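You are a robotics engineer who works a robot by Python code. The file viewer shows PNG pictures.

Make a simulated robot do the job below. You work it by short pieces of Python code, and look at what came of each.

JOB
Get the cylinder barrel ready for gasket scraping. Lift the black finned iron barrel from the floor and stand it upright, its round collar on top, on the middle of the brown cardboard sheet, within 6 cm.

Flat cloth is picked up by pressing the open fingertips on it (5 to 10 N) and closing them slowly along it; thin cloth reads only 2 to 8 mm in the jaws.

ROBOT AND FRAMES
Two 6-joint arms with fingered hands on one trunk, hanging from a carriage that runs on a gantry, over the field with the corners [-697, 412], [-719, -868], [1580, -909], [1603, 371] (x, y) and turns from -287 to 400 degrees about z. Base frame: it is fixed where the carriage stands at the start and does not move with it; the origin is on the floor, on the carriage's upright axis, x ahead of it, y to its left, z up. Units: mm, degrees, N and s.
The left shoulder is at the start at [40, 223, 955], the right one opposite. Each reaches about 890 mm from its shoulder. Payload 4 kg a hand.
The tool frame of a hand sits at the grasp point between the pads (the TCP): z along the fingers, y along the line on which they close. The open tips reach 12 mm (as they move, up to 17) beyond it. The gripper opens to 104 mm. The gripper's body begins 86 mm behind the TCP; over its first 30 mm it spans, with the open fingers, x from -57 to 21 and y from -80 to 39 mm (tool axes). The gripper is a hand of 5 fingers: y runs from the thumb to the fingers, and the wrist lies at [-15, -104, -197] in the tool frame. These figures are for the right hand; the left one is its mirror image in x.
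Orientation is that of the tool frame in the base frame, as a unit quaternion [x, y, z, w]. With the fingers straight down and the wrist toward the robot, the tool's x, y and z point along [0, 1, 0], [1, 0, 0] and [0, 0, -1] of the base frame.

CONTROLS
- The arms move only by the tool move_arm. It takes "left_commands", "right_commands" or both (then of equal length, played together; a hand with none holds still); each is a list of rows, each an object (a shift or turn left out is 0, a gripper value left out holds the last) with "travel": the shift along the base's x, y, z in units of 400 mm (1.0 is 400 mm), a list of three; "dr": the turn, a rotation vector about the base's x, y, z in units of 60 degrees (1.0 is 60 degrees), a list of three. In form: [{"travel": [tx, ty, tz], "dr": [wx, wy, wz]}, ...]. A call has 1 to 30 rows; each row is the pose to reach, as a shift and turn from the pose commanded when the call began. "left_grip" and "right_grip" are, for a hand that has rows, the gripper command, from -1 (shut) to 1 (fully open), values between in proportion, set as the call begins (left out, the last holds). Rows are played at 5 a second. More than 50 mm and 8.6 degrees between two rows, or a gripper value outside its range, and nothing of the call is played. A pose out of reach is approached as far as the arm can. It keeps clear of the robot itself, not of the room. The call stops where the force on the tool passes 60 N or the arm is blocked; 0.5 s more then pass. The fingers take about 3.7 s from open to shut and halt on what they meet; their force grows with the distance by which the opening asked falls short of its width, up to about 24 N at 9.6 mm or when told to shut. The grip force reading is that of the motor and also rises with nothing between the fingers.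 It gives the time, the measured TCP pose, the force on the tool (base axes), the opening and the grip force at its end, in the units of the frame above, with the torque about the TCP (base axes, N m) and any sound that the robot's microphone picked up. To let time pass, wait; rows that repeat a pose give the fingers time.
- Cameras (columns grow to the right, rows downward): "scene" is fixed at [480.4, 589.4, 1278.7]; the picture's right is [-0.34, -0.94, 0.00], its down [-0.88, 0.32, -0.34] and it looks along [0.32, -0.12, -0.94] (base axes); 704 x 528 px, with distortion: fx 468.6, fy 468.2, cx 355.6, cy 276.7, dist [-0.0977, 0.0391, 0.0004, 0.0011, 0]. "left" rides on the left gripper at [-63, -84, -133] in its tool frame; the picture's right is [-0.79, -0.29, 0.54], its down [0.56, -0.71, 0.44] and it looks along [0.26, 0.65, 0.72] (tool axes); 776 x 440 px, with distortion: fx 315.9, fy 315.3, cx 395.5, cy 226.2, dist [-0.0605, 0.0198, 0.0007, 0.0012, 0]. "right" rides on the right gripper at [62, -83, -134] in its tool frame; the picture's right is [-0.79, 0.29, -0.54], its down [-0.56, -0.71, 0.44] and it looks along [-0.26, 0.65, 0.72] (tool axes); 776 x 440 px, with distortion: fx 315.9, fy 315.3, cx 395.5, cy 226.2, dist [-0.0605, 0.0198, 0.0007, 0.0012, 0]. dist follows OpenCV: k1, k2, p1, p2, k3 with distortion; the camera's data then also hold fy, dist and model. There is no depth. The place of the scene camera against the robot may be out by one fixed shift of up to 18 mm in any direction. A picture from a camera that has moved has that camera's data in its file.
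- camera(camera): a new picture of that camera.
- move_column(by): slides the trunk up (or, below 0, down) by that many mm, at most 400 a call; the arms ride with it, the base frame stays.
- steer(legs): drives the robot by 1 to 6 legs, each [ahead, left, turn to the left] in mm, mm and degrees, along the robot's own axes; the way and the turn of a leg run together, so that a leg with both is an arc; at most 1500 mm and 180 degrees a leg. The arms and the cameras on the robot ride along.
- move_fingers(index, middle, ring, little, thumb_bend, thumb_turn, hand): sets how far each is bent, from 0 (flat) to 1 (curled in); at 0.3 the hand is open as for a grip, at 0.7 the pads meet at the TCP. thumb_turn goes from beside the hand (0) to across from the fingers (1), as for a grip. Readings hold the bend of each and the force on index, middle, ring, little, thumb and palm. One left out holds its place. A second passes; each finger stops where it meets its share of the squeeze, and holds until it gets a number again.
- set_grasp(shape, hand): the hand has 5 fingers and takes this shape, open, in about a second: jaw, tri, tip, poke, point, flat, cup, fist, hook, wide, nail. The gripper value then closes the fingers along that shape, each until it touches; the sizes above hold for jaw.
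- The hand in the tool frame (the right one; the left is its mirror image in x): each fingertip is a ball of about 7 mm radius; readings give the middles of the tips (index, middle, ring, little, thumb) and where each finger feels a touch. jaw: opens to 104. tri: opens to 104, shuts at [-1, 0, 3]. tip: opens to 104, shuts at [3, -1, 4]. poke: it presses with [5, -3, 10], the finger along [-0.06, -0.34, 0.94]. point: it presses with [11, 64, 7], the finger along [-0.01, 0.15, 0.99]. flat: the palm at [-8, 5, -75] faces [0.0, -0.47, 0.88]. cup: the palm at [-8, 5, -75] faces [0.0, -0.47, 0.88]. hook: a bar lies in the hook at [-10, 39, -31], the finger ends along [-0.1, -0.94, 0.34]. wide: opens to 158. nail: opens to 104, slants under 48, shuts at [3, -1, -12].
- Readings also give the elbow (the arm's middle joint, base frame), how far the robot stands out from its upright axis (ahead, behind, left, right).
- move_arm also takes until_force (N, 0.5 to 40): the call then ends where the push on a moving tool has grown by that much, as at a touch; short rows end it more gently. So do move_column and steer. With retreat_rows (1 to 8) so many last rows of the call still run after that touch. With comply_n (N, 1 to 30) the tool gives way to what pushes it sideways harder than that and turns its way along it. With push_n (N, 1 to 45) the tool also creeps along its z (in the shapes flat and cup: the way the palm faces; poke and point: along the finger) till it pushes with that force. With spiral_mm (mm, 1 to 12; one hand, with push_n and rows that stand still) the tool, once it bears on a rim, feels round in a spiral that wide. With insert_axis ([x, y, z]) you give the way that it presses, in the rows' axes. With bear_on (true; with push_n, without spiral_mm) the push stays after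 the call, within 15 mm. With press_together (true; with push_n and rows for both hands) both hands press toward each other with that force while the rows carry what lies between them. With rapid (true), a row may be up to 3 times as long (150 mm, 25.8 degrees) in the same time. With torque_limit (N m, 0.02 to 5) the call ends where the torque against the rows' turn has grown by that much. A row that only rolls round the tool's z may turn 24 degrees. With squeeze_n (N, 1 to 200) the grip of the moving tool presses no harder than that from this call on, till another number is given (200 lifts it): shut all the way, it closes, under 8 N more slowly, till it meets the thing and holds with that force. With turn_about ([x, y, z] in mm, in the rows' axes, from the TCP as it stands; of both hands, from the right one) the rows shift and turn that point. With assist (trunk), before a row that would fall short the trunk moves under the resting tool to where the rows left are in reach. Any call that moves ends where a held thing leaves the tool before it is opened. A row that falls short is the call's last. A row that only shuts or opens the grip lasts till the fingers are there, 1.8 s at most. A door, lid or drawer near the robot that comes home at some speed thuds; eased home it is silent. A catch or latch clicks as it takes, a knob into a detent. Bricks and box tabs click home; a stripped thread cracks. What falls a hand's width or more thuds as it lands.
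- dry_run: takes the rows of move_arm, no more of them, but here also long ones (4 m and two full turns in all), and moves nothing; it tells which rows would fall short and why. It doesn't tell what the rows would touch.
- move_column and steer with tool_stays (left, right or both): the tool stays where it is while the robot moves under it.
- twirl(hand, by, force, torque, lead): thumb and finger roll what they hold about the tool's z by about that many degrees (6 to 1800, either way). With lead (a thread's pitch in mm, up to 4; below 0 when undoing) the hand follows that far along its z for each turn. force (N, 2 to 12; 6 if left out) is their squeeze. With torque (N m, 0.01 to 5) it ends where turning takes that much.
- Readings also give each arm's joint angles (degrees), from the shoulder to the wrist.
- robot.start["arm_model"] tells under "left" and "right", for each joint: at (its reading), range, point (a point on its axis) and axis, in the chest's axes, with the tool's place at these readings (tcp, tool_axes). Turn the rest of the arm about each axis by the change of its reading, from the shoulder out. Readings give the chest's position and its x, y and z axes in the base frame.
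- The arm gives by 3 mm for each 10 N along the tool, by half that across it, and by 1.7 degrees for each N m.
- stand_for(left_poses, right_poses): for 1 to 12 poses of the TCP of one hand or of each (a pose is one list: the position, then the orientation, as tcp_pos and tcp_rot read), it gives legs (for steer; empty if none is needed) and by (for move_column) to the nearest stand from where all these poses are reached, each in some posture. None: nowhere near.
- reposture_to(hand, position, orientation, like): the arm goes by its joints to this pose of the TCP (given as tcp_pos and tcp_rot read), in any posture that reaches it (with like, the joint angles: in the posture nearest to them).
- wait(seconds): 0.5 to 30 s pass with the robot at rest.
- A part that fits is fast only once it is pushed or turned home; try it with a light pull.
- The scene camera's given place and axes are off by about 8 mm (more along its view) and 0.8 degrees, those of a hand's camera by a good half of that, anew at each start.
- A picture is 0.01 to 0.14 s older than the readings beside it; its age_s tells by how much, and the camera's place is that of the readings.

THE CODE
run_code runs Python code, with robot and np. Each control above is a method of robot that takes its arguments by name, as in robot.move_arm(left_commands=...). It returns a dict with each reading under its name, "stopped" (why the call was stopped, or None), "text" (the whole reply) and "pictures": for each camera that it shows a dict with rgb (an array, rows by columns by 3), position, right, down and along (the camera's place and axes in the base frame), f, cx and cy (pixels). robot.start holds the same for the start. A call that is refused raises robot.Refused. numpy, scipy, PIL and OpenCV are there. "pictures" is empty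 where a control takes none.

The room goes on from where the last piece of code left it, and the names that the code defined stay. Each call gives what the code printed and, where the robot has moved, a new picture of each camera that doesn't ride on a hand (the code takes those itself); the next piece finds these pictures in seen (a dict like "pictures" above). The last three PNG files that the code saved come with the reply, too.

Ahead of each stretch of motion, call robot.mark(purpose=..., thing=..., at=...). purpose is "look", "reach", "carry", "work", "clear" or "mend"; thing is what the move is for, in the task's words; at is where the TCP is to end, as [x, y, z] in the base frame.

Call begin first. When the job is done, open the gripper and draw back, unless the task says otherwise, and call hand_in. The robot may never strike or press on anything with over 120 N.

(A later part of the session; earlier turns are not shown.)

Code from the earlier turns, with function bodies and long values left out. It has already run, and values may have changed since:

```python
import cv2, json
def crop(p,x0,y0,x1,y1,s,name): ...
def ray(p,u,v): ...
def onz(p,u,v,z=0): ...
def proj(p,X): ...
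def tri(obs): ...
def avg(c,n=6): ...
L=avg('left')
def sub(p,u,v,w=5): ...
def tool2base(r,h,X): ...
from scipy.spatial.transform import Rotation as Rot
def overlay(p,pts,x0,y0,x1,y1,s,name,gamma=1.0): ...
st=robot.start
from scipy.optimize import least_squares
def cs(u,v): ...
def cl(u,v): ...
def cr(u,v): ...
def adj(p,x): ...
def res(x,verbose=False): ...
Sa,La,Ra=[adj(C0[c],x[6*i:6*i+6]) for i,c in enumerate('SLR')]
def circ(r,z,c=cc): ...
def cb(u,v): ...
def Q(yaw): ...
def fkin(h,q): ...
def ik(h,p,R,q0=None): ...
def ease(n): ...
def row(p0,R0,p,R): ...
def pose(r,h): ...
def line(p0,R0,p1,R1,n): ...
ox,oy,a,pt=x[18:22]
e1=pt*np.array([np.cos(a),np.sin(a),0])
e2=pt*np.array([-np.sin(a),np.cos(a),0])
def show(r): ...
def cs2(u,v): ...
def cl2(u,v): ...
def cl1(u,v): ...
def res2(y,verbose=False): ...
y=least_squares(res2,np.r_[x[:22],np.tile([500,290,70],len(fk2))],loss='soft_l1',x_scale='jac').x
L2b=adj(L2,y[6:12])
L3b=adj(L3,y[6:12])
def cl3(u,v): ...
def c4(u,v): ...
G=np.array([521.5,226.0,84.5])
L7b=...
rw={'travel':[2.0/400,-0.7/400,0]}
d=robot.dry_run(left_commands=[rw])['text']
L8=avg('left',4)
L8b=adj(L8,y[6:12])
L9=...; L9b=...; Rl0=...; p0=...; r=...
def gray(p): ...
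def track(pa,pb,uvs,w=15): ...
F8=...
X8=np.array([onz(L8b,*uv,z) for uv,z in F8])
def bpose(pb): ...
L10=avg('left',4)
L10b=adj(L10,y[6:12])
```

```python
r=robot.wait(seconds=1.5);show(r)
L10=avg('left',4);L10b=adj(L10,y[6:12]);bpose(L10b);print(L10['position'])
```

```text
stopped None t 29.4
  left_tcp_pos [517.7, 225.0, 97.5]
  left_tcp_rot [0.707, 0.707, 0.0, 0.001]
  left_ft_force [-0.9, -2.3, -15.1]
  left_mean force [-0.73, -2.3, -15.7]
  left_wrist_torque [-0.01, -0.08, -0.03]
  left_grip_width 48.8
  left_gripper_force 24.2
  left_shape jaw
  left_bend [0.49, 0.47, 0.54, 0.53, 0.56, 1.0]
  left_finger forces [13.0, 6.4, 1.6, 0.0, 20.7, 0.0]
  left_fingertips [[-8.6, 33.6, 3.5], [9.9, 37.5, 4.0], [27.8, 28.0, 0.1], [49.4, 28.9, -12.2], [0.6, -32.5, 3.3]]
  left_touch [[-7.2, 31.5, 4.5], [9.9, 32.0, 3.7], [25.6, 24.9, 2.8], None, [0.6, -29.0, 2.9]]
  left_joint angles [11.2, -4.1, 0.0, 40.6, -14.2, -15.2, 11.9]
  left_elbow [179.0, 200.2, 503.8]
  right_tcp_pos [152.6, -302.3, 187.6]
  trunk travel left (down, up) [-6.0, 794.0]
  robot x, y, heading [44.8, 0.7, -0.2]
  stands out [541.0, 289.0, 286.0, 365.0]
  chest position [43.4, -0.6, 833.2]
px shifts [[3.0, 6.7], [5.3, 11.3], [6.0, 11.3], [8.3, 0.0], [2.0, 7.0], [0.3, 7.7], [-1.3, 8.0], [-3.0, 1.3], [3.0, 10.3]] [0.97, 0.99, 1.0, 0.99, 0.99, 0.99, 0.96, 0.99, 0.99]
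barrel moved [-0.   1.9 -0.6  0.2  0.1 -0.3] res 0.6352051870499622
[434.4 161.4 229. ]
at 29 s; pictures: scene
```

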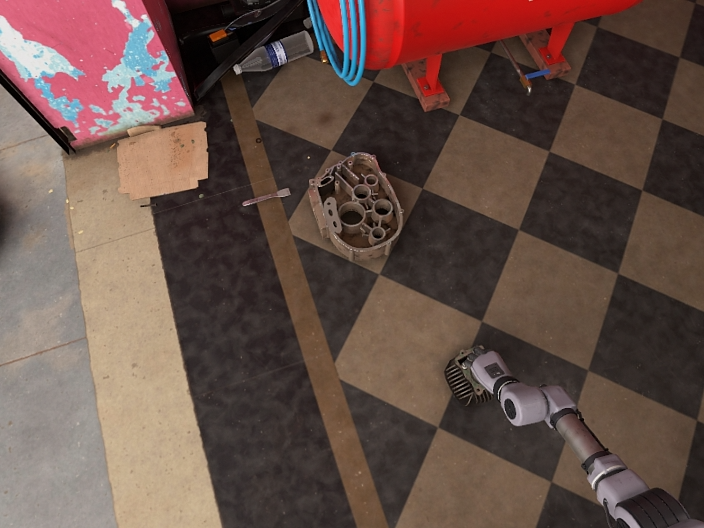

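```python
overlay(L10b,[],280,140,580,440,3,'a1.png',0.8)
r=robot.wait(seconds=1.0);show(r)
L11=avg('left',4);L11b=adj(L11,y[6:12]);bpose(L11b);print(L11['position'])
overlay(L11b,[],280,140,580,440,3,'a2.png',0.8)
for nm,p in [('L7',L7b),('L8',L8b),('L9',L9b),('L10',L10b),('L11',L11b)]:
    o=[]
    for i,j in [(0,0),(0,-1),(1,-1)]:
        u=proj(p,np.array([ox,oy,0])+i*e1+j*e2)[0]
        if 8<u[1]<430: c=sub(p,*u);o.append((c,onz(p,*c)[:2]))
    print(nm,p['position'],o)
```

```text
stopped None t 30.4
  left_tcp_pos [517.7, 225.0, 97.5]
  left_tcp_rot [0.707, 0.707, 0.0, 0.001]
  left_ft_force [0.0, -1.9, -14.9]
  left_mean force [-0.5, -2.26, -15.33]
  left_wrist_torque [-0.01, -0.05, -0.01]
  left_grip_width 48.8
  left_gripper_force 24.7
  left_shape jaw
  left_bend [0.49, 0.47, 0.54, 0.53, 0.56, 1.0]
  left_finger forces [13.1, 6.6, 1.7, 0.0, 20.8, 0.0]
  left_fingertips [[-8.6, 33.6, 3.5], [9.9, 37.5, 4.0], [27.8, 28.0, 0.1], [49.4, 28.9, -12.2], [0.6, -32.5, 3.3]]
  left_touch [[-6.7, 31.5, 3.5], [9.9, 31.4, 3.9], [24.5, 24.5, 2.9], None, [1.9, -29.1, 2.2]]
  left_joint angles [11.2, -4.1, 0.0, 40.6, -14.2, -15.2, 11.9]
  left_elbow [179.0, 200.2, 503.8]
  right_tcp_pos [152.6, -302.3, 188.3]
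  trunk travel left (down, up) [-6.0, 794.0]
  robot x, y, heading [44.8, 0.7, -0.2]
  stands out [541.0, 289.0, 286.0, 365.0]
  chest position [43.4, -0.6, 833.2]
px shifts [[3.0, 6.7], [5.3, 11.3], [6.0, 11.3], [8.3, 0.0], [2.0, 7.0], [0.3, 7.7], [-1.3, 7.7], [-3.0, 1.3], [3.0, 10.3]] [0.97, 0.99, 1.0, 0.99, 0.99, 0.99, 0.97, 0.99, 0.99]
barrel moved [-0.   1.9 -0.6  0.2  0.1 -0.3] res 0.6028201993481161
[434.4 161.4 229. ]
L7 [438.8 164.3 220.7] [(array([479. , 148.5], dtype=float32), array([655.8, 139.4])), (array([370.5,  14.5], dtype=float32), array([1117.4,  129.8]))]
L8 [439.  162.9 220.5] [(array([478.7, 149.4], dtype=float32), array([656.5, 138.7])), (array([370.9,  14.9], dtype=float32), array([1121.2,  129. ]))]
L9 [437.7 163.  228.8] [(array([479. , 152.5], dtype=float32), array([657.7, 139.2])), (array([371.4,  17.2], dtype=float32), array([1122.9,  129. ]))]
L10 [438.  161.8 233.5] [(array([481.3, 158. ], dtype=float32), array([656. , 139.2])), (array([373.7,  21.5], dtype=float32), array([1117.8,  129. ]))]
L11 [438.  161.8 233.5] [(array([481.2, 158.1], dtype=float32), array([656. , 139.3])), (array([373.7,  21.6], dtype=float32), array([1117.8,  129.1]))]
at 30 s; pictures: scene, a1.png, a2.png
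```

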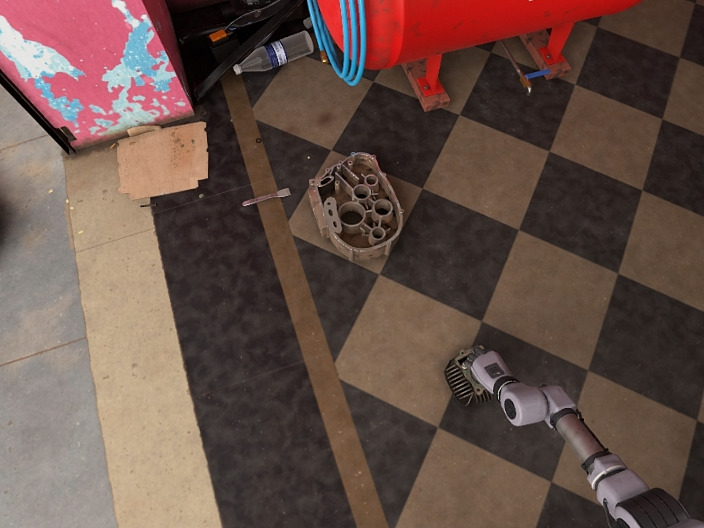

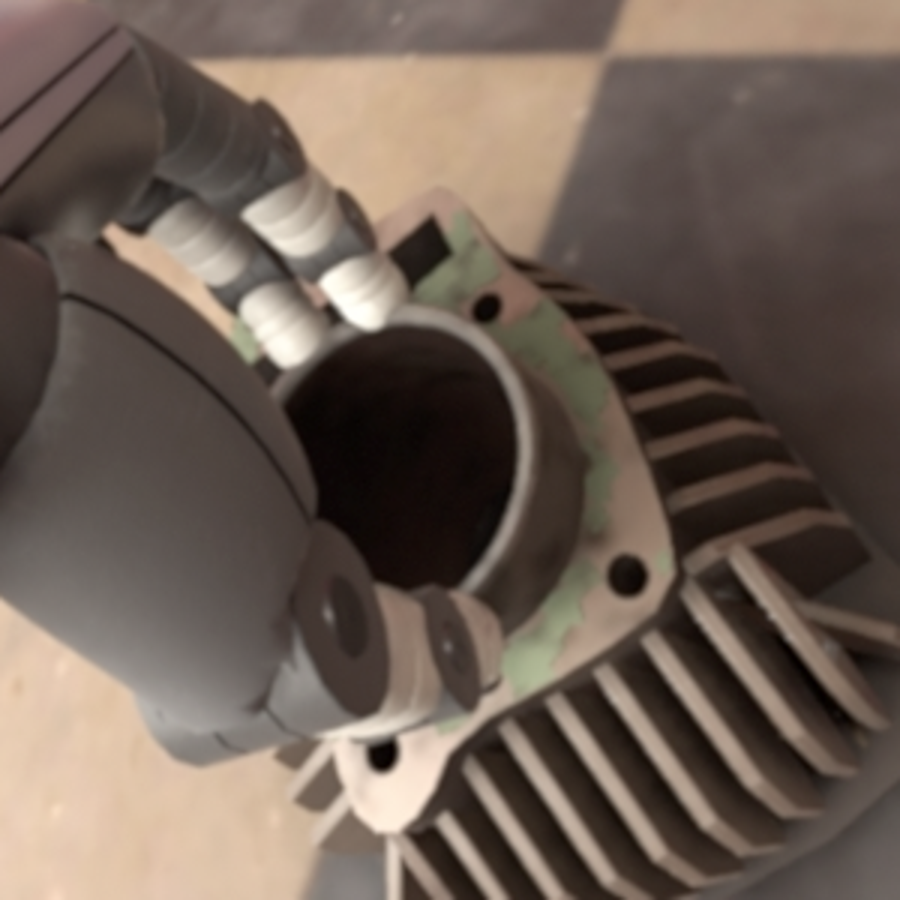

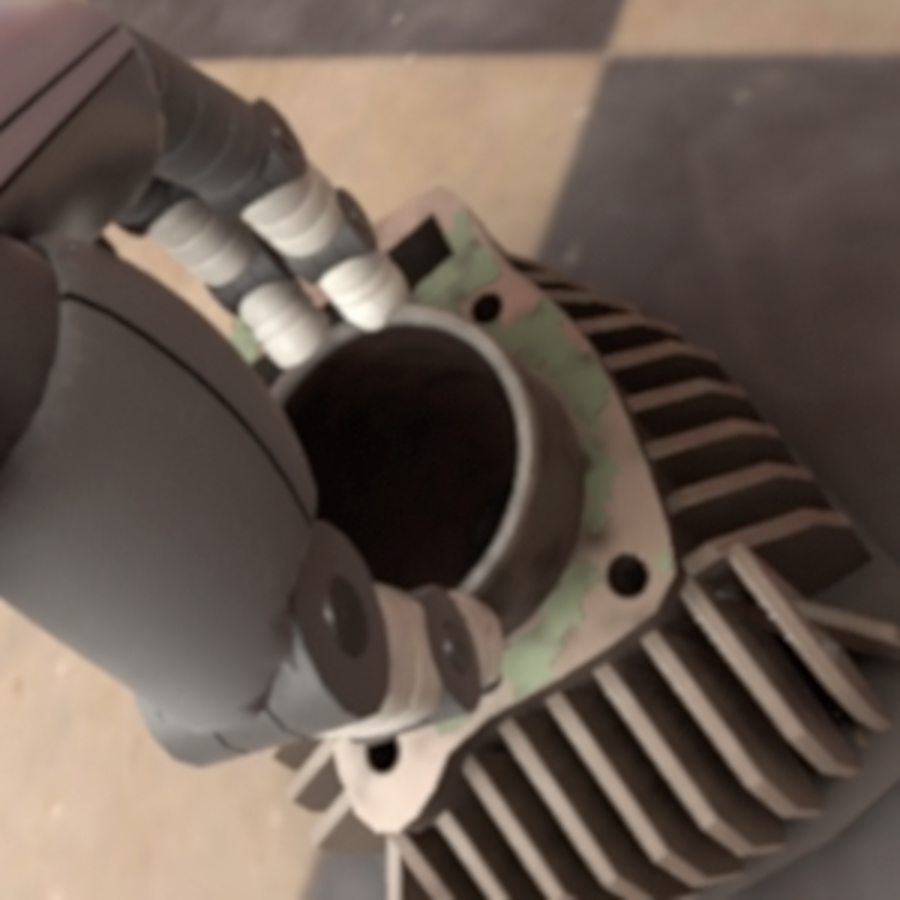

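```python
def ca2(u,v): return (400+u/4-.5,220+v/4-.5)
L3c=dict(L3b);L3c['position']=L3b['position']+np.array([5.2,0.3,0])
print('h1',tri([(L2b,*ca2(322,218)),(L3c,*cl3(613,750))]),'h2',tri([(L2b,*cl2(565,358)),(L3c,*cl3(953,530))]))
for a_,b_ in [((398,312),(683,832)),((442,230),(724,764)),((495,178),(772,715)),((562,135),(838,683)),((632,92),(906,645)),((702,42),(975,607))]:
    print('fin top',tri([(L2b,*ca2(*a_)),(L3c,*cl3(*b_))]))
for uv in [(420,208),(480,158),(600,80),(700,10),(340,313)]: print('flange edge',onz(L2b,*ca2(*uv),73))
for uv in [(440,585),(500,660),(330,440)]: print('flange +y edge',onz(L3c,*cl3(*uv),73))
for a_,b_ in [((275,297),(560,797)),((243,238),(527,733)),((217,182),(495,672))]:
    print('+y fin top',tri([(L2b,*ca2(*a_)),(L3c,*cl3(*b_))]))
overlay(L2b,[],460,190,620,320,7,'a1.png',0.45)
overlay(Ra,[],0,180,70,280,10,'a2.png',0.4)
overlay(La,[],410,105,540,235,8,'a3.png',0.5)
```

```text
h1 (array([486.6, 252.8,  72.7]), [np.float64(0.07122483219350874), np.float64(0.07122483219344584)]) h2 (array([491.7, 198.6,  72.5]), [np.float64(0.024009175145137267), np.float64(0.0240091751451219)])
fin top (array([474.9, 251.6,  61.4]), [np.float64(0.28524317194470145), np.float64(0.2852431719446517)])
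fin top (array([479.9, 241.1,  65.2]), [np.float64(0.034808506688221004), np.float64(0.03480850668823737)])
fin top (array([483. , 231.8,  63.7]), [np.float64(0.029195039075639324), np.float64(0.029195039075721324)])
fin top (array([482.8, 221.9,  64.8]), [np.float64(0.04063985589961121), np.float64(0.0406398558995256)])
fin top (array([483.4, 211.6,  63.5]), [np.float64(0.05175538415247402), np.float64(0.05175538415244153)])
fin top (array([483.6, 201.6,  64.9]), [np.float64(0.11623638132521347), np.float64(0.11623638132515869)])
flange edge [480.5 241.4  73. ]
flange edge [482.1 231.8  73. ]
flange edge [482.6 214.7  73. ]
flange edge [483.6 200.6  73. ]
flange edge [474.  256.8  73. ]
flange +y edge [520.  264.4  73. ]
flange +y edge [504.8 261.2  73. ]
flange +y edge [555.2 270.8  73. ]
+y fin top (array([485.9, 265.6,  60.7]), [np.float64(0.32854049610501945), np.float64(0.32854049610514746)])
+y fin top (array([496.2, 265.7,  60.9]), [np.float64(0.42217705250359355), np.float64(0.4221770525036802)])
+y fin top (array([507.3, 265.9,  59.4]), [np.float64(0.18725898753497025), np.float64(0.18725898753500886)])
at 30 s; pictures: a1.png, a2.png, a3.png
```

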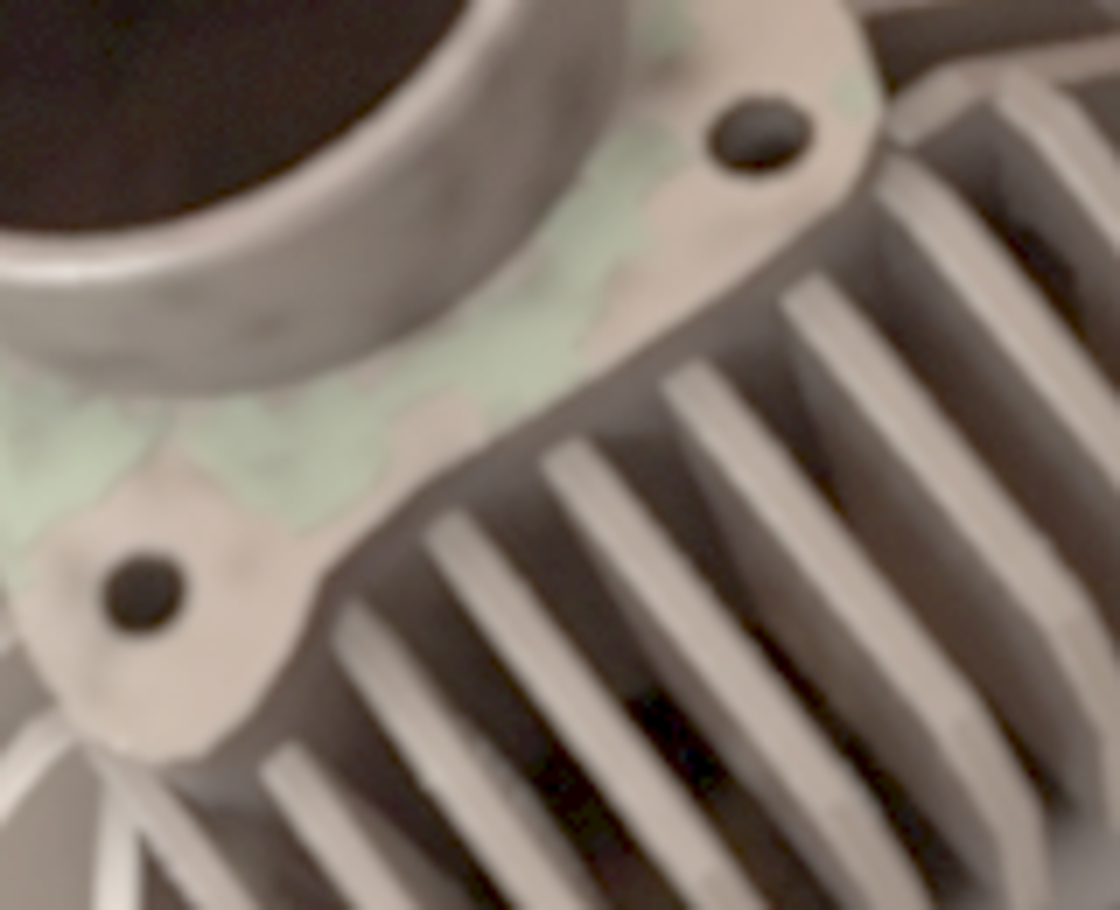

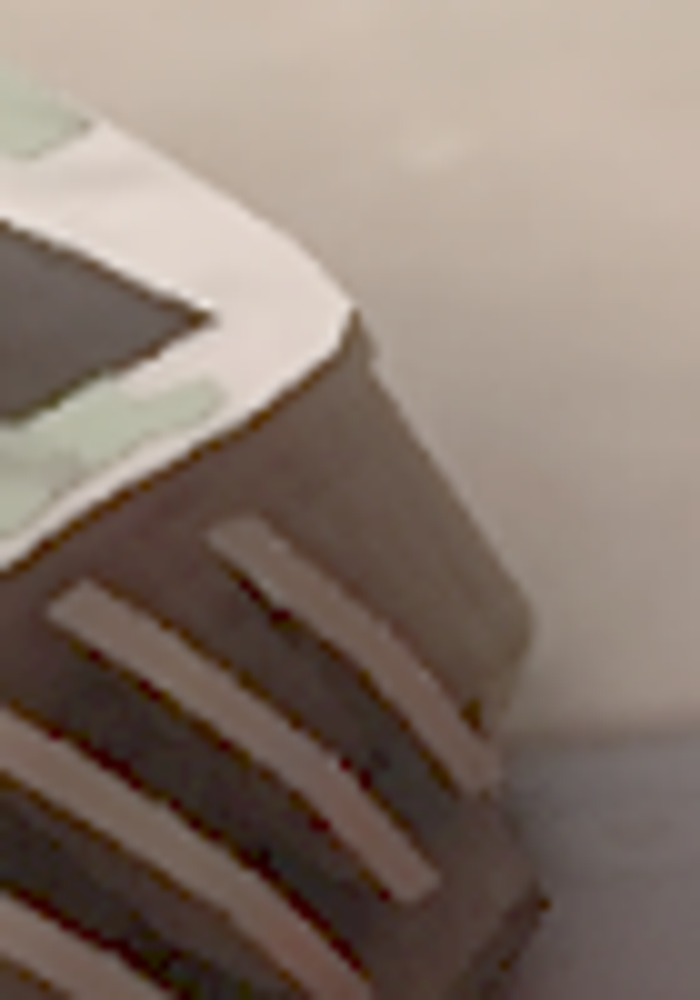

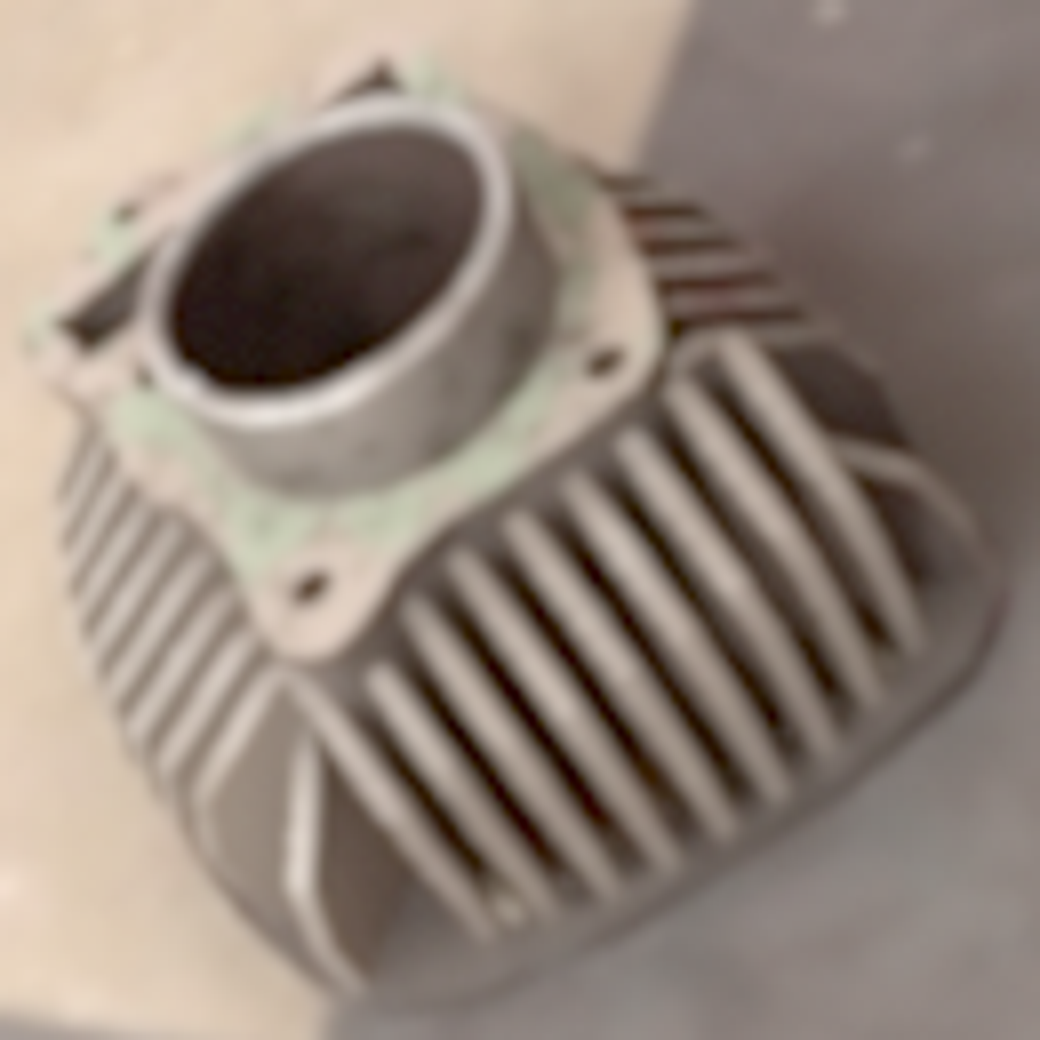

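```python
robot.mark(purpose='mend',thing='cylinder barrel, new hold through its bore after the slip',at=[482,226,115])
p0,Rl0=pose(r,'left')
rows=[{'travel':[0,0,-2/400]}]*3+line(p0,Rl0,p0+[0,0,19],Rl0,4)
r=robot.move_arm(left_commands=rows,left_grip=0.25);show(r)
r=robot.move_fingers(hand='left',index=0.58,middle=0.58,ring=0.05,little=0.05,thumb_bend=0.8);show(r)
L12=avg('left',4);L12b=adj(L12,y[6:12])
overlay(L12b,[],280,100,580,440,3,'a1.png',0.8)
```

```text
stopped None t 32.2
  left_tcp_pos [521.6, 226.7, 114.1]
  left_tcp_rot [0.707, 0.708, 0.001, 0.0]
  left_ft_force [-0.5, -0.4, 0.0]
  left_wrist_torque [0.04, 0.01, 0.0]
  left_grip_width 65.9
  left_gripper_force 0.1
  left_shape jaw
  left_bend [0.45, 0.45, 0.45, 0.45, 0.45, 0.99]
  left_finger forces [0.1, 0.0, 0.1, 0.0, 0.1, 0.1]
  left_fingertips [[-8.8, 39.5, 3.8], [9.6, 40.6, 4.6], [28.7, 40.4, 0.6], [51.1, 40.0, -11.7], [-0.2, -40.0, 2.3]]
  left_joint angles [8.6, -4.4, 0.0, 48.8, -11.0, -20.6, 8.2]
  left_elbow [164.4, 197.1, 496.9]
  right_tcp_pos [156.2, -299.8, 188.8]
  left joints allow a turn about the tool's z of [0.0, 0.0]
  trunk travel left (down, up) [-6.0, 794.0]
  robot x, y, heading [44.8, 0.7, -0.2]
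  stands out [547.0, 287.0, 288.0, 363.0]
  chest position [44.9, -0.1, 833.6]
stopped None t 33.5
  left_tcp_pos [521.5, 226.6, 114.1]
  left_tcp_rot [0.707, 0.708, 0.001, 0.0]
  left_ft_force [0.8, 0.5, -0.4]
  left_mean force [0.26, -0.15, 0.02]
  left_wrist_torque [-0.01, 0.03, 0.01]
  left_grip_width 1.8
  left_gripper_force 0.1
  left_shape fingers
  left_bend [0.57, 0.57, 0.14, 0.29, 0.81, 1.0]
  left_finger forces [0.0, 0.0, 0.0, 0.0, 0.0, 0.0]
  left_fingertips [[-7.5, 24.3, 3.8], [9.9, 23.8, 3.9], [32.9, 82.6, -12.4], [55.2, 55.3, -17.5], [-7.3, 9.8, -5.0]]
  left_joint angles [8.6, -4.4, 0.0, 48.8, -11.0, -20.6, 8.2]
  left_elbow [164.4, 197.1, 496.9]
  right_tcp_pos [156.0, -299.9, 188.9]
  trunk travel left (down, up) [-6.0, 794.0]
  robot x, y, heading [44.8, 0.7, -0.2]
  stands out [568.0, 287.0, 289.0, 363.0]
  chest position [44.8, -0.2, 833.6]
at 33 s; pictures: scene, a1.png
```

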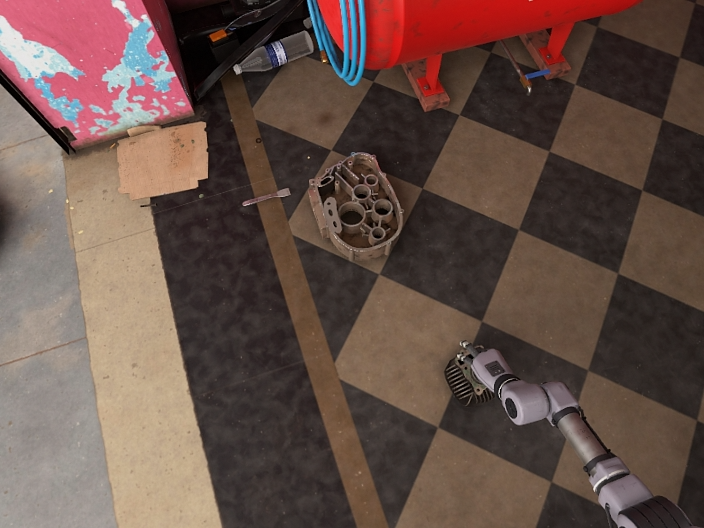

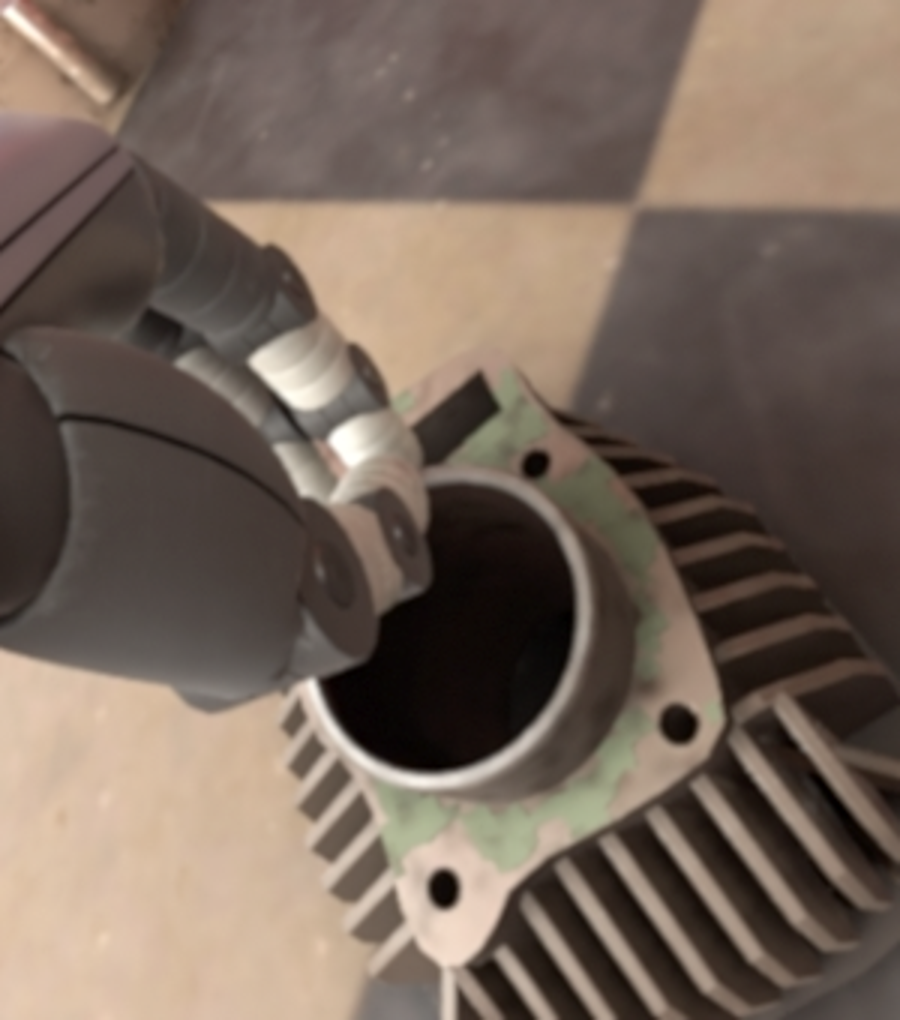

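```python
def c5(u,v): return (280+u/3-.5,100+v/3-.5)
f=[onz(L12b,*c5(*uv),72.5)[:2] for uv in [(678,723),(536,464),(482,372),(443,888)]];print(f,(f[1]+f[3])/2)
def QT(yaw,tilt): return Rot.from_euler('z',yaw,degrees=True)*Rot.from_euler('y',tilt,degrees=True)*Q(0)
B=np.array([521.5,227.5,0]);E=B+[65,0,0];T0=B+[-42,-1.2,77]
for cx in (245,275,300):
    q=np.array(r['left_joint angles'])
    for th_ in (0,10,20,30,40,50,55):
        p=E+Rot.from_euler('y',th_,degrees=True).apply(T0-E)
        q,e,el=ik('left',p-[cx,0,833],QT(0,th_),q);print(cx,th_,p,q,round(e,1))
robot.mark(purpose='mend',thing='cylinder barrel, new hold through its bore after the slip',at=[483,226,78])
r=robot.move_fingers(hand='left',thumb_bend=0.67);show(r)
r=robot.steer(legs=[[230,0,0]],tool_stays='left');show(r)
L13=avg('left',4);L13b=adj(L13,y[6:12])
overlay(L13b,[],280,100,580,440,3,'a1.png',0.8)
```

```text
[array([488.8, 196.5]), array([550. , 196.9]), array([579.5, 197.8]), array([482.1, 251.2])] [516.1 224.1]
245 0 [479.5 226.3  77. ] [-24.4  -2.4   0.   62.3 -52.7  -1.4  50.6] 0.0
245 10 [494.5 226.3  94.4] [-21.9  -5.8   0.   77.7  -7.9 -28.8   2.6] 0.0
245 20 [512.3 226.3 109. ] [-16.3  -5.9   0.   79.4  -6.8 -46.2   1.5] 0.0
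245 30 [532.3 226.3 120.2] [ -8.3  -5.6   0.   75.6  -6.3 -60.3   1.6] 0.0
245 40 [554.  226.3 127.8] [  1.5  -5.1   0.   66.1  -5.4 -70.7   2.2] 0.0
245 50 [576.7 226.3 131.5] [ 14.   -4.4   0.   48.6  -4.1 -75.7   3. ] 0.0
245 55 [588.2 226.3 131.8] [ 23.1  -4.1   0.   32.8  -3.2 -74.    3.6] 0.0
275 0 [479.5 226.3  77. ] [-28.1  -4.5   0.   68.2 -26.8  -3.6  22.6] 1.7
275 10 [494.5 226.3  94.4] [-26.   -5.9   0.   79.8  -7.9 -26.9   2.3] 0.0
275 20 [512.3 226.3 109. ] [-20.7  -6.1   0.   82.4  -6.9 -44.8   1.1] 0.0
275 30 [532.3 226.3 120.2] [-13.   -5.9   0.   79.7  -6.4 -59.7   1.2] 0.0
275 40 [554.  226.3 127.8] [ -3.6  -5.4   0.   71.6  -5.7 -71.1   1.8] 0.0
275 50 [576.7 226.3 131.5] [  7.8  -4.7   0.   57.   -4.5 -77.9   2.6] 0.0
275 55 [588.2 226.3 131.8] [ 15.   -4.3   0.   45.5  -3.7 -78.6   3.1] 0.0
300 0 [479.5 226.3  77. ] [-31.   -4.6   0.   70.6 -20.   -3.   15.7] 4.4
300 10 [494.5 226.3  94.4] [-29.3  -6.    0.   81.2  -7.9 -25.    2.2] 0.0
300 20 [512.3 226.3 109. ] [-24.2  -6.3   0.   84.6  -6.9 -43.4   0.9] 0.0
300 30 [532.3 226.3 120.2] [-16.8  -6.1   0.   82.7  -6.6 -58.9   0.9] 0.0
300 40 [554.  226.3 127.8] [ -7.7  -5.6   0.   75.6  -5.9 -71.    1.5] 0.0
300 50 [576.7 226.3 131.5] [  3.1  -4.9   0.   62.7  -4.8 -78.9   2.3] 0.0
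300 55 [588.2 226.3 131.8] [  9.6  -4.6   0.   53.   -4.1 -80.7   2.8] 0.0
stopped None t 34.8
  left_tcp_pos [521.4, 226.6, 114.1]
  left_tcp_rot [0.707, 0.708, 0.001, 0.0]
  left_ft_force [0.4, 0.0, -0.1]
  left_mean force [0.04, -0.26, 0.01]
  left_wrist_torque [-0.02, 0.05, 0.0]
  left_grip_width 22.0
  left_gripper_force 0.1
  left_shape fingers
  left_bend [0.57, 0.57, 0.05, 0.25, 0.68, 0.99]
  left_finger forces [0.0, 0.0, 0.1, 0.0, 0.1, 0.1]
  left_fingertips [[-7.5, 24.3, 3.8], [9.9, 23.8, 3.9], [33.8, 92.2, -17.9], [56.2, 58.3, -20.6], [-3.7, -12.6, 2.1]]
  left_joint angles [8.6, -4.4, 0.0, 48.8, -11.0, -20.6, 8.2]
  left_elbow [164.4, 197.1, 496.9]
  right_tcp_pos [155.9, -300.0, 189.0]
  trunk travel left (down, up) [-6.0, 794.0]
  robot x, y, heading [44.8, 0.7, -0.2]
  stands out [579.0, 288.0, 290.0, 363.0]
  chest position [44.8, -0.2, 833.6]
stopped None t 39.8
  left_tcp_pos [524.0, 225.9, 116.3]
  left_tcp_rot [0.707, 0.707, 0.001, 0.001]
  left_ft_force [0.3, -0.2, 0.9]
  left_wrist_torque [-0.02, 0.02, 0.0]
  left_grip_width 22.1
  left_gripper_force 0.0
  left_shape fingers
  left_bend [0.57, 0.57, 0.05, 0.06, 0.68, 0.99]
  left_finger forces [0.1, 0.0, 0.0, 0.0, 0.1, 0.1]
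  left_fingertips [[-7.5, 24.3, 3.8], [9.9, 23.8, 3.9], [33.8, 92.2, -17.9], [59.5, 71.5, -33.1], [-3.7, -12.6, 2.1]]
  left_joint angles [-27.8, -6.1, 0.0, 81.9, -8.8, -17.2, 2.9]
  left_elbow [180.4, 187.2, 515.8]
  right_tcp_pos [385.1, -299.4, 187.3]
  trunk travel left (down, up) [-6.0, 794.0]
  robot x, y, heading [277.8, 0.1, -0.2]
  stands out [350.0, 287.0, 292.0, 363.0]
  chest position [275.1, 0.6, 832.7]
at 40 s; pictures: scene, a1.png
```

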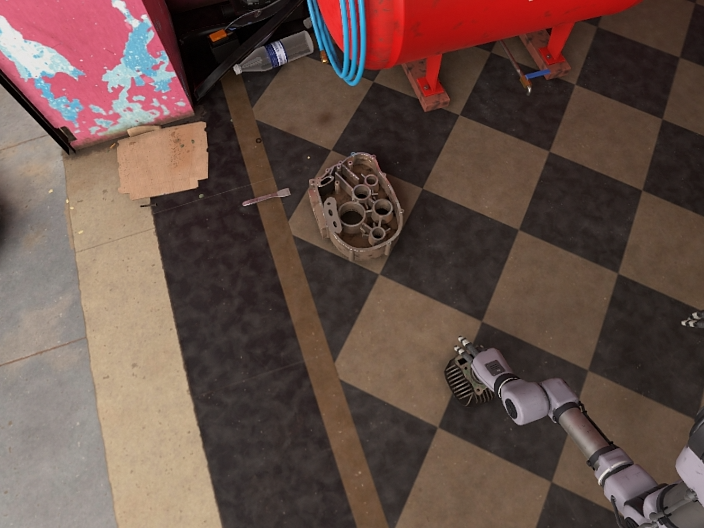

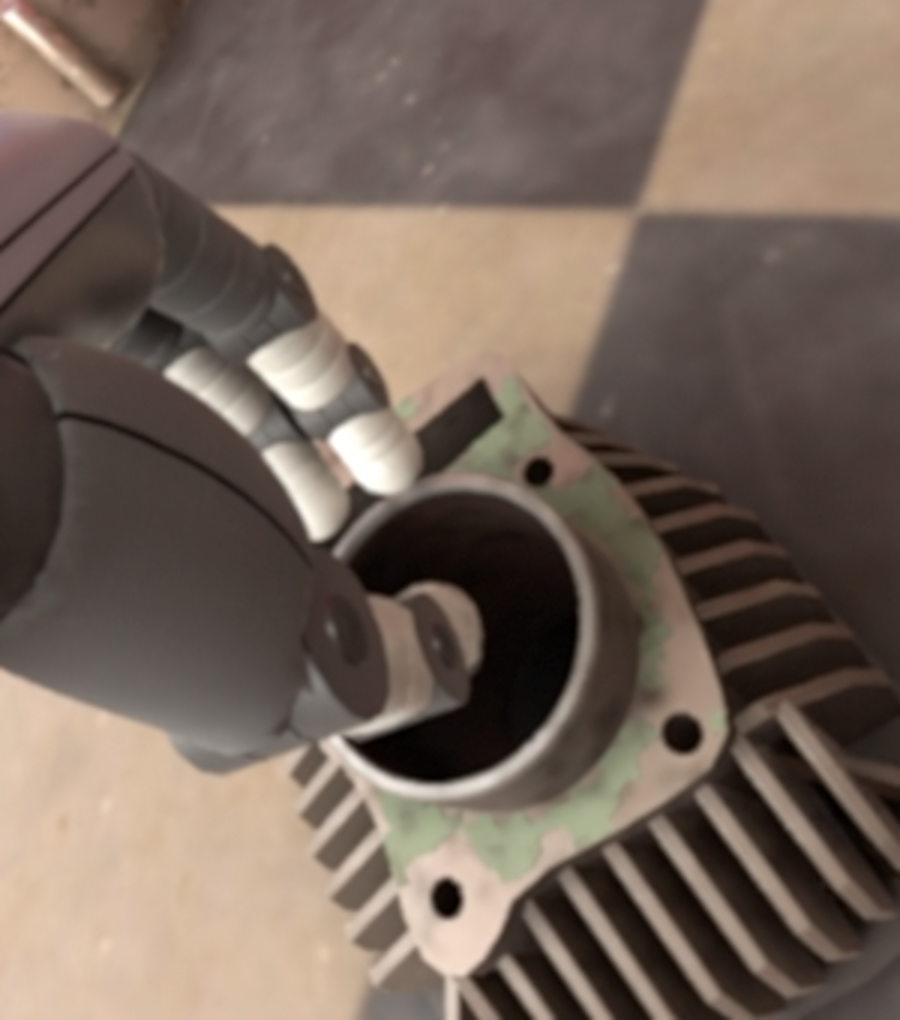

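```python
# camera in the tool frame
Rt0=Rot.from_quat(st['left_tcp_rot']);Lb=adj(L,y[6:12])
CT=dict(Lb);CT['position']=np.array([-61.6,-84.0,-131.8])+Rt0.inv().apply(y[6:9])
for k in('right','down','along'): CT[k]=Rt0.inv().apply(Lb[k])
# barrel model (own frame: bore axis at origin), from the view before the first grip
MB={'h1':[486.6,252.8,72.5],'h2':[491.7,198.6,72.5],'h3':[552.9,197.2,72.5],'slotR':[582.3,197.5,72.5],'ear':[589,249.1,72.5],'slotL':[577.2,269.8,72.5]}
MB={k:np.array(v)-[524.7,224.5,0] for k,v in MB.items()}
def rel(obs,free=False,v0=None):
    X=np.array([MB[k] for k in obs]);U=np.array(list(obs.values()))
    def f(v):
        R=Q(0).inv()*Rot.from_rotvec(np.radians(v[3:]))
        return np.r_[(proj(CT,R.apply(X-[0,0,72.5])+v[:3])-U).ravel(),v[3:5]*(0.02 if free else 5)]
    s=least_squares(f,[0,0,30,0,0,0] if v0 is None else v0);return s.x,np.abs(s.fun).max()
print('L5',rel(dict(h2=c4(591,576),h3=c4(459,292),slotR=c4(410,196),h1=c4(334,754))))
print('L11',rel(dict(h2=c4(627,575),h3=c4(487,308),slotR=c4(434,216),h1=c4(382,756))))
print('L13',rel(dict(h2=c5(682,734),h3=c5(538,471),slotR=c5(484,379),h1=c5(447,898))),L13['position'])
print(robot.dry_run(left_commands=[{'travel':[0,0,0]}])['text'])
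```

```text
L5 (array([ 2.1,  1.8, 13.3,  0. ,  0. ,  0.2]), np.float64(0.4540674756211729))
L11 (array([ 0.1,  1.7, 24. ,  0. ,  0. ,  1.8]), np.float64(0.7955808431122477))
L13 (array([-1.7, -2.6, 42.3,  0. ,  0. ,  1.6]), np.float64(0.23724917138815727)) [438.6 164.2 246.8]
every row is in reach
left fingertips at the last pose, as now bent (base frame): [[546.0, 218.0, 112.0], [546.0, 236.0, 112.0], [614.0, 260.0, 134.0], [594.0, 285.0, 149.0], [510.0, 222.0, 113.0]]
at 40 s; pictures: scene
```

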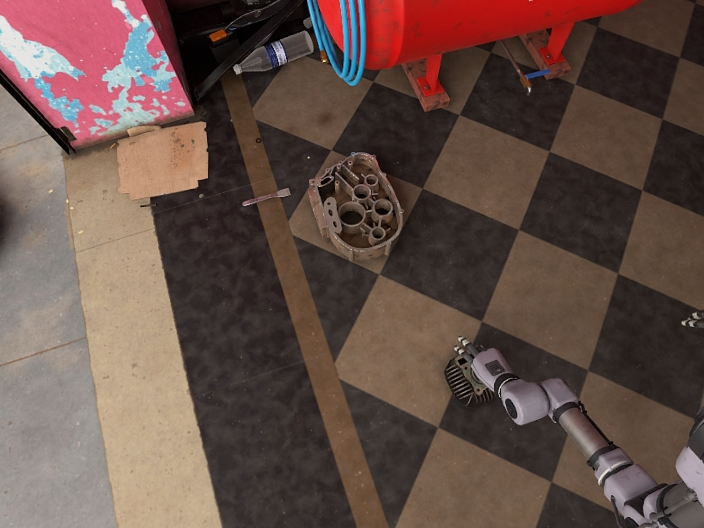

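```python
robot.mark(purpose='mend',thing='cylinder barrel, new hold through its bore after the slip',at=[482,226.5,81])
rows=[{'travel':list(np.array(v)/400)} for v in [(-8,0.2,0),(-22,0.5,-1),(-34,0.8,-2),(-39.5,0.8,-3)]]
r=robot.move_arm(left_commands=rows)
rows=[{'travel':[-1.5*s/400,0,-31.8*s/400]} for s in np.arange(1,8)/7]
print(robot.dry_run(left_commands=rows)['text'])
r=robot.move_arm(left_commands=rows,until_force=4);show(r)
L14=avg('left',4);L14b=adj(L14,y[6:12])
overlay(L14b,[],280,100,580,440,3,'a1.png',0.8)
```

```text
every row is in reach
left fingertips at the last pose, as now bent (base frame): [[505.0, 219.0, 77.0], [505.0, 237.0, 77.0], [573.0, 261.0, 99.0], [553.0, 286.0, 114.0], [469.0, 223.0, 78.0]]
stopped None t 43.1
  left_tcp_pos [481.7, 226.6, 80.6]
  left_tcp_rot [0.708, 0.706, 0.0, 0.001]
  left_ft_force [0.1, 0.1, 0.3]
  left_wrist_torque [-0.01, 0.02, -0.02]
  left_grip_width 22.1
  left_gripper_force 0.1
  left_shape fingers
  left_bend [0.57, 0.57, 0.05, 0.06, 0.68, 0.99]
  left_finger forces [0.0, 0.1, 0.0, 0.0, 0.0, 0.0]
  left_fingertips [[-7.5, 24.3, 3.8], [9.9, 23.8, 3.9], [33.8, 92.2, -17.9], [59.5, 71.5, -33.1], [-3.7, -12.6, 2.1]]
  left_joint angles [-28.4, -4.9, 0.0, 70.2, -21.9, -5.1, 17.3]
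  left_elbow [177.7, 194.7, 517.8]
  right_tcp_pos [385.0, -299.6, 188.1]
  left joints allow a turn about the tool's z of [0.0, 0.0]
  trunk travel left (down, up) [-6.0, 794.0]
  robot x, y, heading [277.7, 0.1, -0.2]
  stands out [308.0, 288.0, 293.0, 363.0]
  chest position [274.2, 0.1, 832.4]
at 43 s; pictures: scene, a1.png
```

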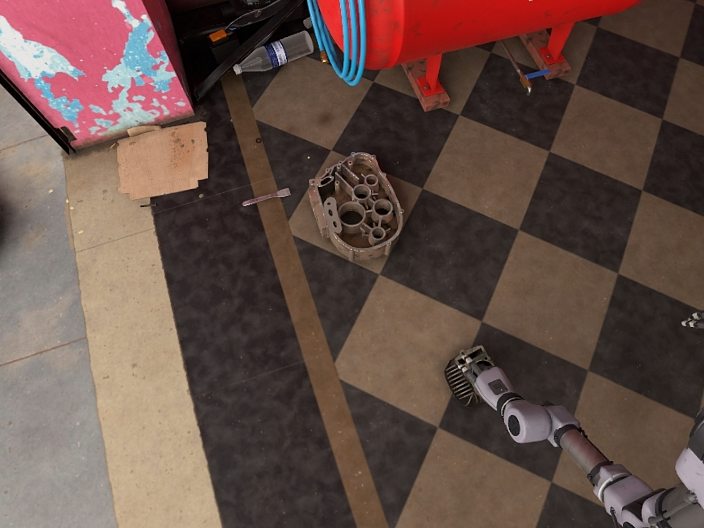

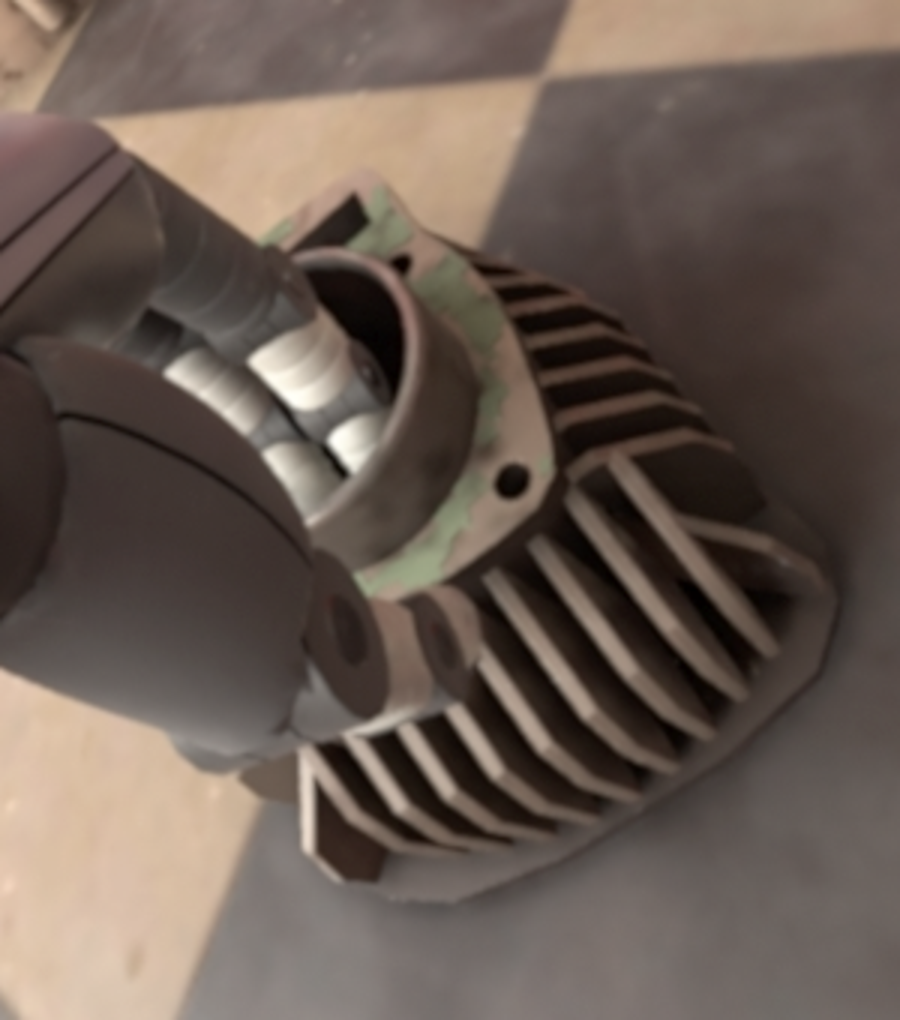

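```python
r=robot.move_fingers(hand='left',index=0.8,middle=0.8,thumb_bend=0.92);show(r)
L15=avg('left',4);L15b=adj(L15,y[6:12])
overlay(L15b,[],280,100,580,440,3,'a1.png',0.8)
```

```text
stopped None t 44.0
  left_tcp_pos [479.0, 227.0, 79.8]
  left_tcp_rot [0.708, 0.706, -0.002, -0.002]
  left_ft_force [-2.7, 0.9, -0.5]
  left_mean force [-1.09, 0.78, 0.07]
  left_wrist_torque [0.01, 0.13, -0.04]
  left_grip_width 5.4
  left_gripper_force 19.6
  left_shape fingers
  left_bend [0.6, 0.6, 0.05, 0.06, 0.74, 0.99]
  left_finger forces [9.3, 9.5, 0.0, 0.0, 20.5, 0.1]
  left_fingertips [[-7.0, 20.0, 4.5], [9.5, 20.1, 4.4], [33.8, 92.2, -17.9], [59.5, 71.5, -33.1], [-5.9, -0.2, -0.5]]
  left_touch [[-8.5, 16.3, 4.3], [12.2, 15.9, 3.4], None, None, [-1.3, 0.3, 7.7]]
  left_joint angles [-28.4, -4.9, 0.0, 70.1, -21.7, -5.2, 17.0]
  left_elbow [177.7, 194.7, 517.8]
  right_tcp_pos [383.7, -299.8, 187.7]
  trunk travel left (down, up) [-6.0, 794.0]
  robot x, y, heading [277.7, 0.1, -0.2]
  stands out [306.0, 288.0, 293.0, 362.0]
  chest position [274.0, 0.1, 833.5]
at 44 s; pictures: scene, a1.png
```

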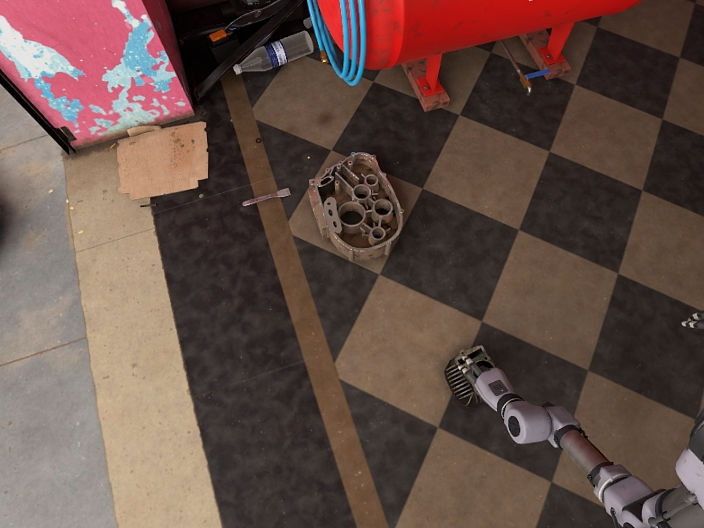

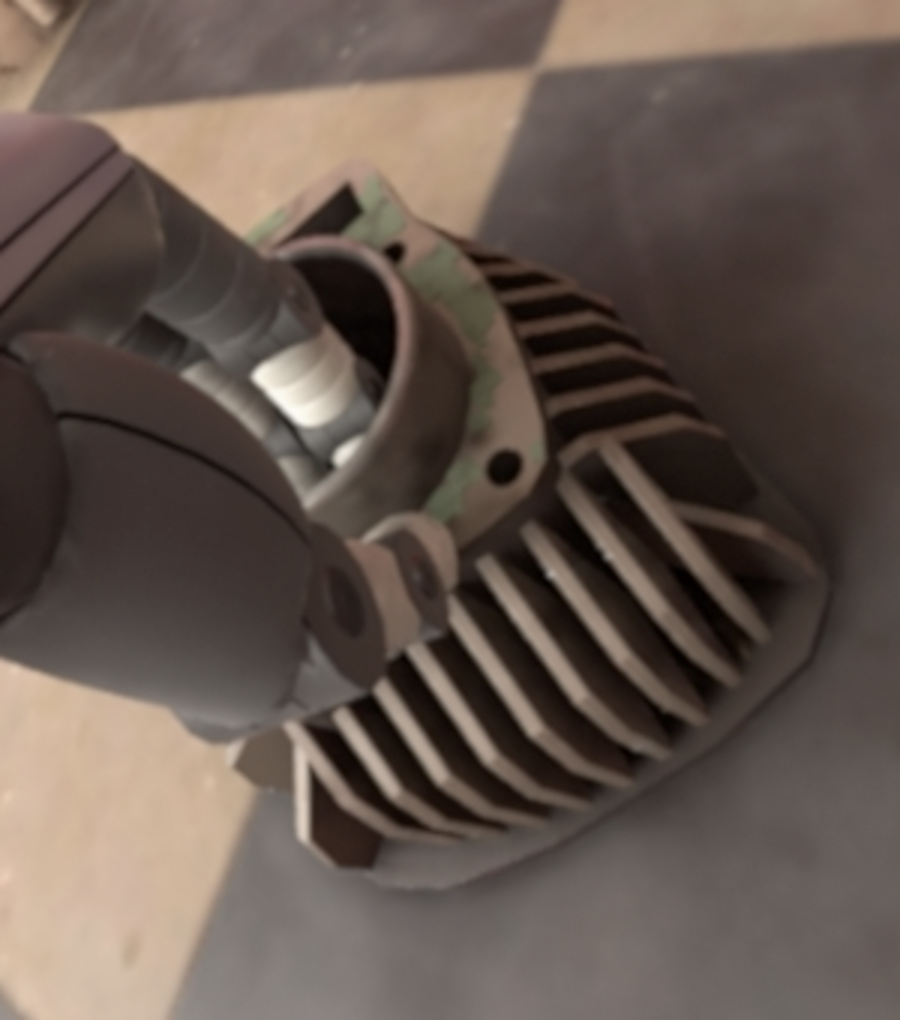

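```python
robot.mark(purpose='carry',thing='cylinder barrel',at=[1507,894,82])
T0=np.array([481.3,226.8,80.8]);E=np.array([582.5,232,0]);ax=np.array([-np.sin(np.radians(3)),np.cos(np.radians(3)),0])
def piv(t):
    R=Rot.from_rotvec(ax*np.radians(t));return E+R.apply(T0-E),R*Q(0)
rows=[row(*piv(0),*piv(25*s)) for s in ease(12)]
print(robot.dry_run(left_commands=rows)['text'])
r=robot.move_arm(left_commands=rows+[rows[-1]]*2);show(r)
L16=avg('left',4);L16b=adj(L16,y[6:12])
overlay(L16b,[],280,100,580,440,3,'a1.png',0.8)
```

```text
every row is in reach
left fingertips at the last pose, as now bent (base frame): [[541.0, 222.0, 104.0], [542.0, 239.0, 103.0], [616.0, 263.0, 93.0], [604.0, 288.0, 114.0], [525.0, 223.0, 116.0]]
stopped None t 47.0
  left_tcp_pos [521.1, 225.9, 115.4]
  left_tcp_rot [0.692, 0.689, -0.163, -0.143]
  left_ft_force [-1.7, -2.5, -12.2]
  left_mean force [-2.11, -2.58, -11.91]
  left_wrist_torque [0.06, -0.02, -0.1]
  left_grip_width 1.1
  left_gripper_force 15.7
  left_shape fingers
  left_bend [0.6, 0.63, 0.05, 0.06, 0.78, 0.98]
  left_finger forces [9.5, 6.6, 0.0, 0.1, 15.2, 0.1]
  left_fingertips [[-7.0, 20.0, 4.5], [9.9, 17.2, 2.2], [33.8, 92.2, -17.9], [59.5, 71.5, -33.1], [-8.1, 6.0, -2.6]]
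  left_touch [[-9.2, 15.8, 5.1], [11.5, 13.2, 3.4], None, None, [-6.7, 9.9, -4.2]]
  left_joint angles [-17.0, -5.0, 0.0, 82.3, -3.6, -53.2, 0.2]
  left_elbow [244.3, 190.5, 495.1]
  right_tcp_pos [381.7, -303.4, 188.0]
  left joints allow a turn about the tool's z of [110.0, -30.0]
  trunk travel left (down, up) [-6.0, 794.0]
  robot x, y, heading [277.7, 0.1, -0.3]
  stands out [345.0, 289.0, 293.0, 365.0]
  chest position [272.5, -2.5, 833.0]
at 47 s; pictures: scene, a1.png
```

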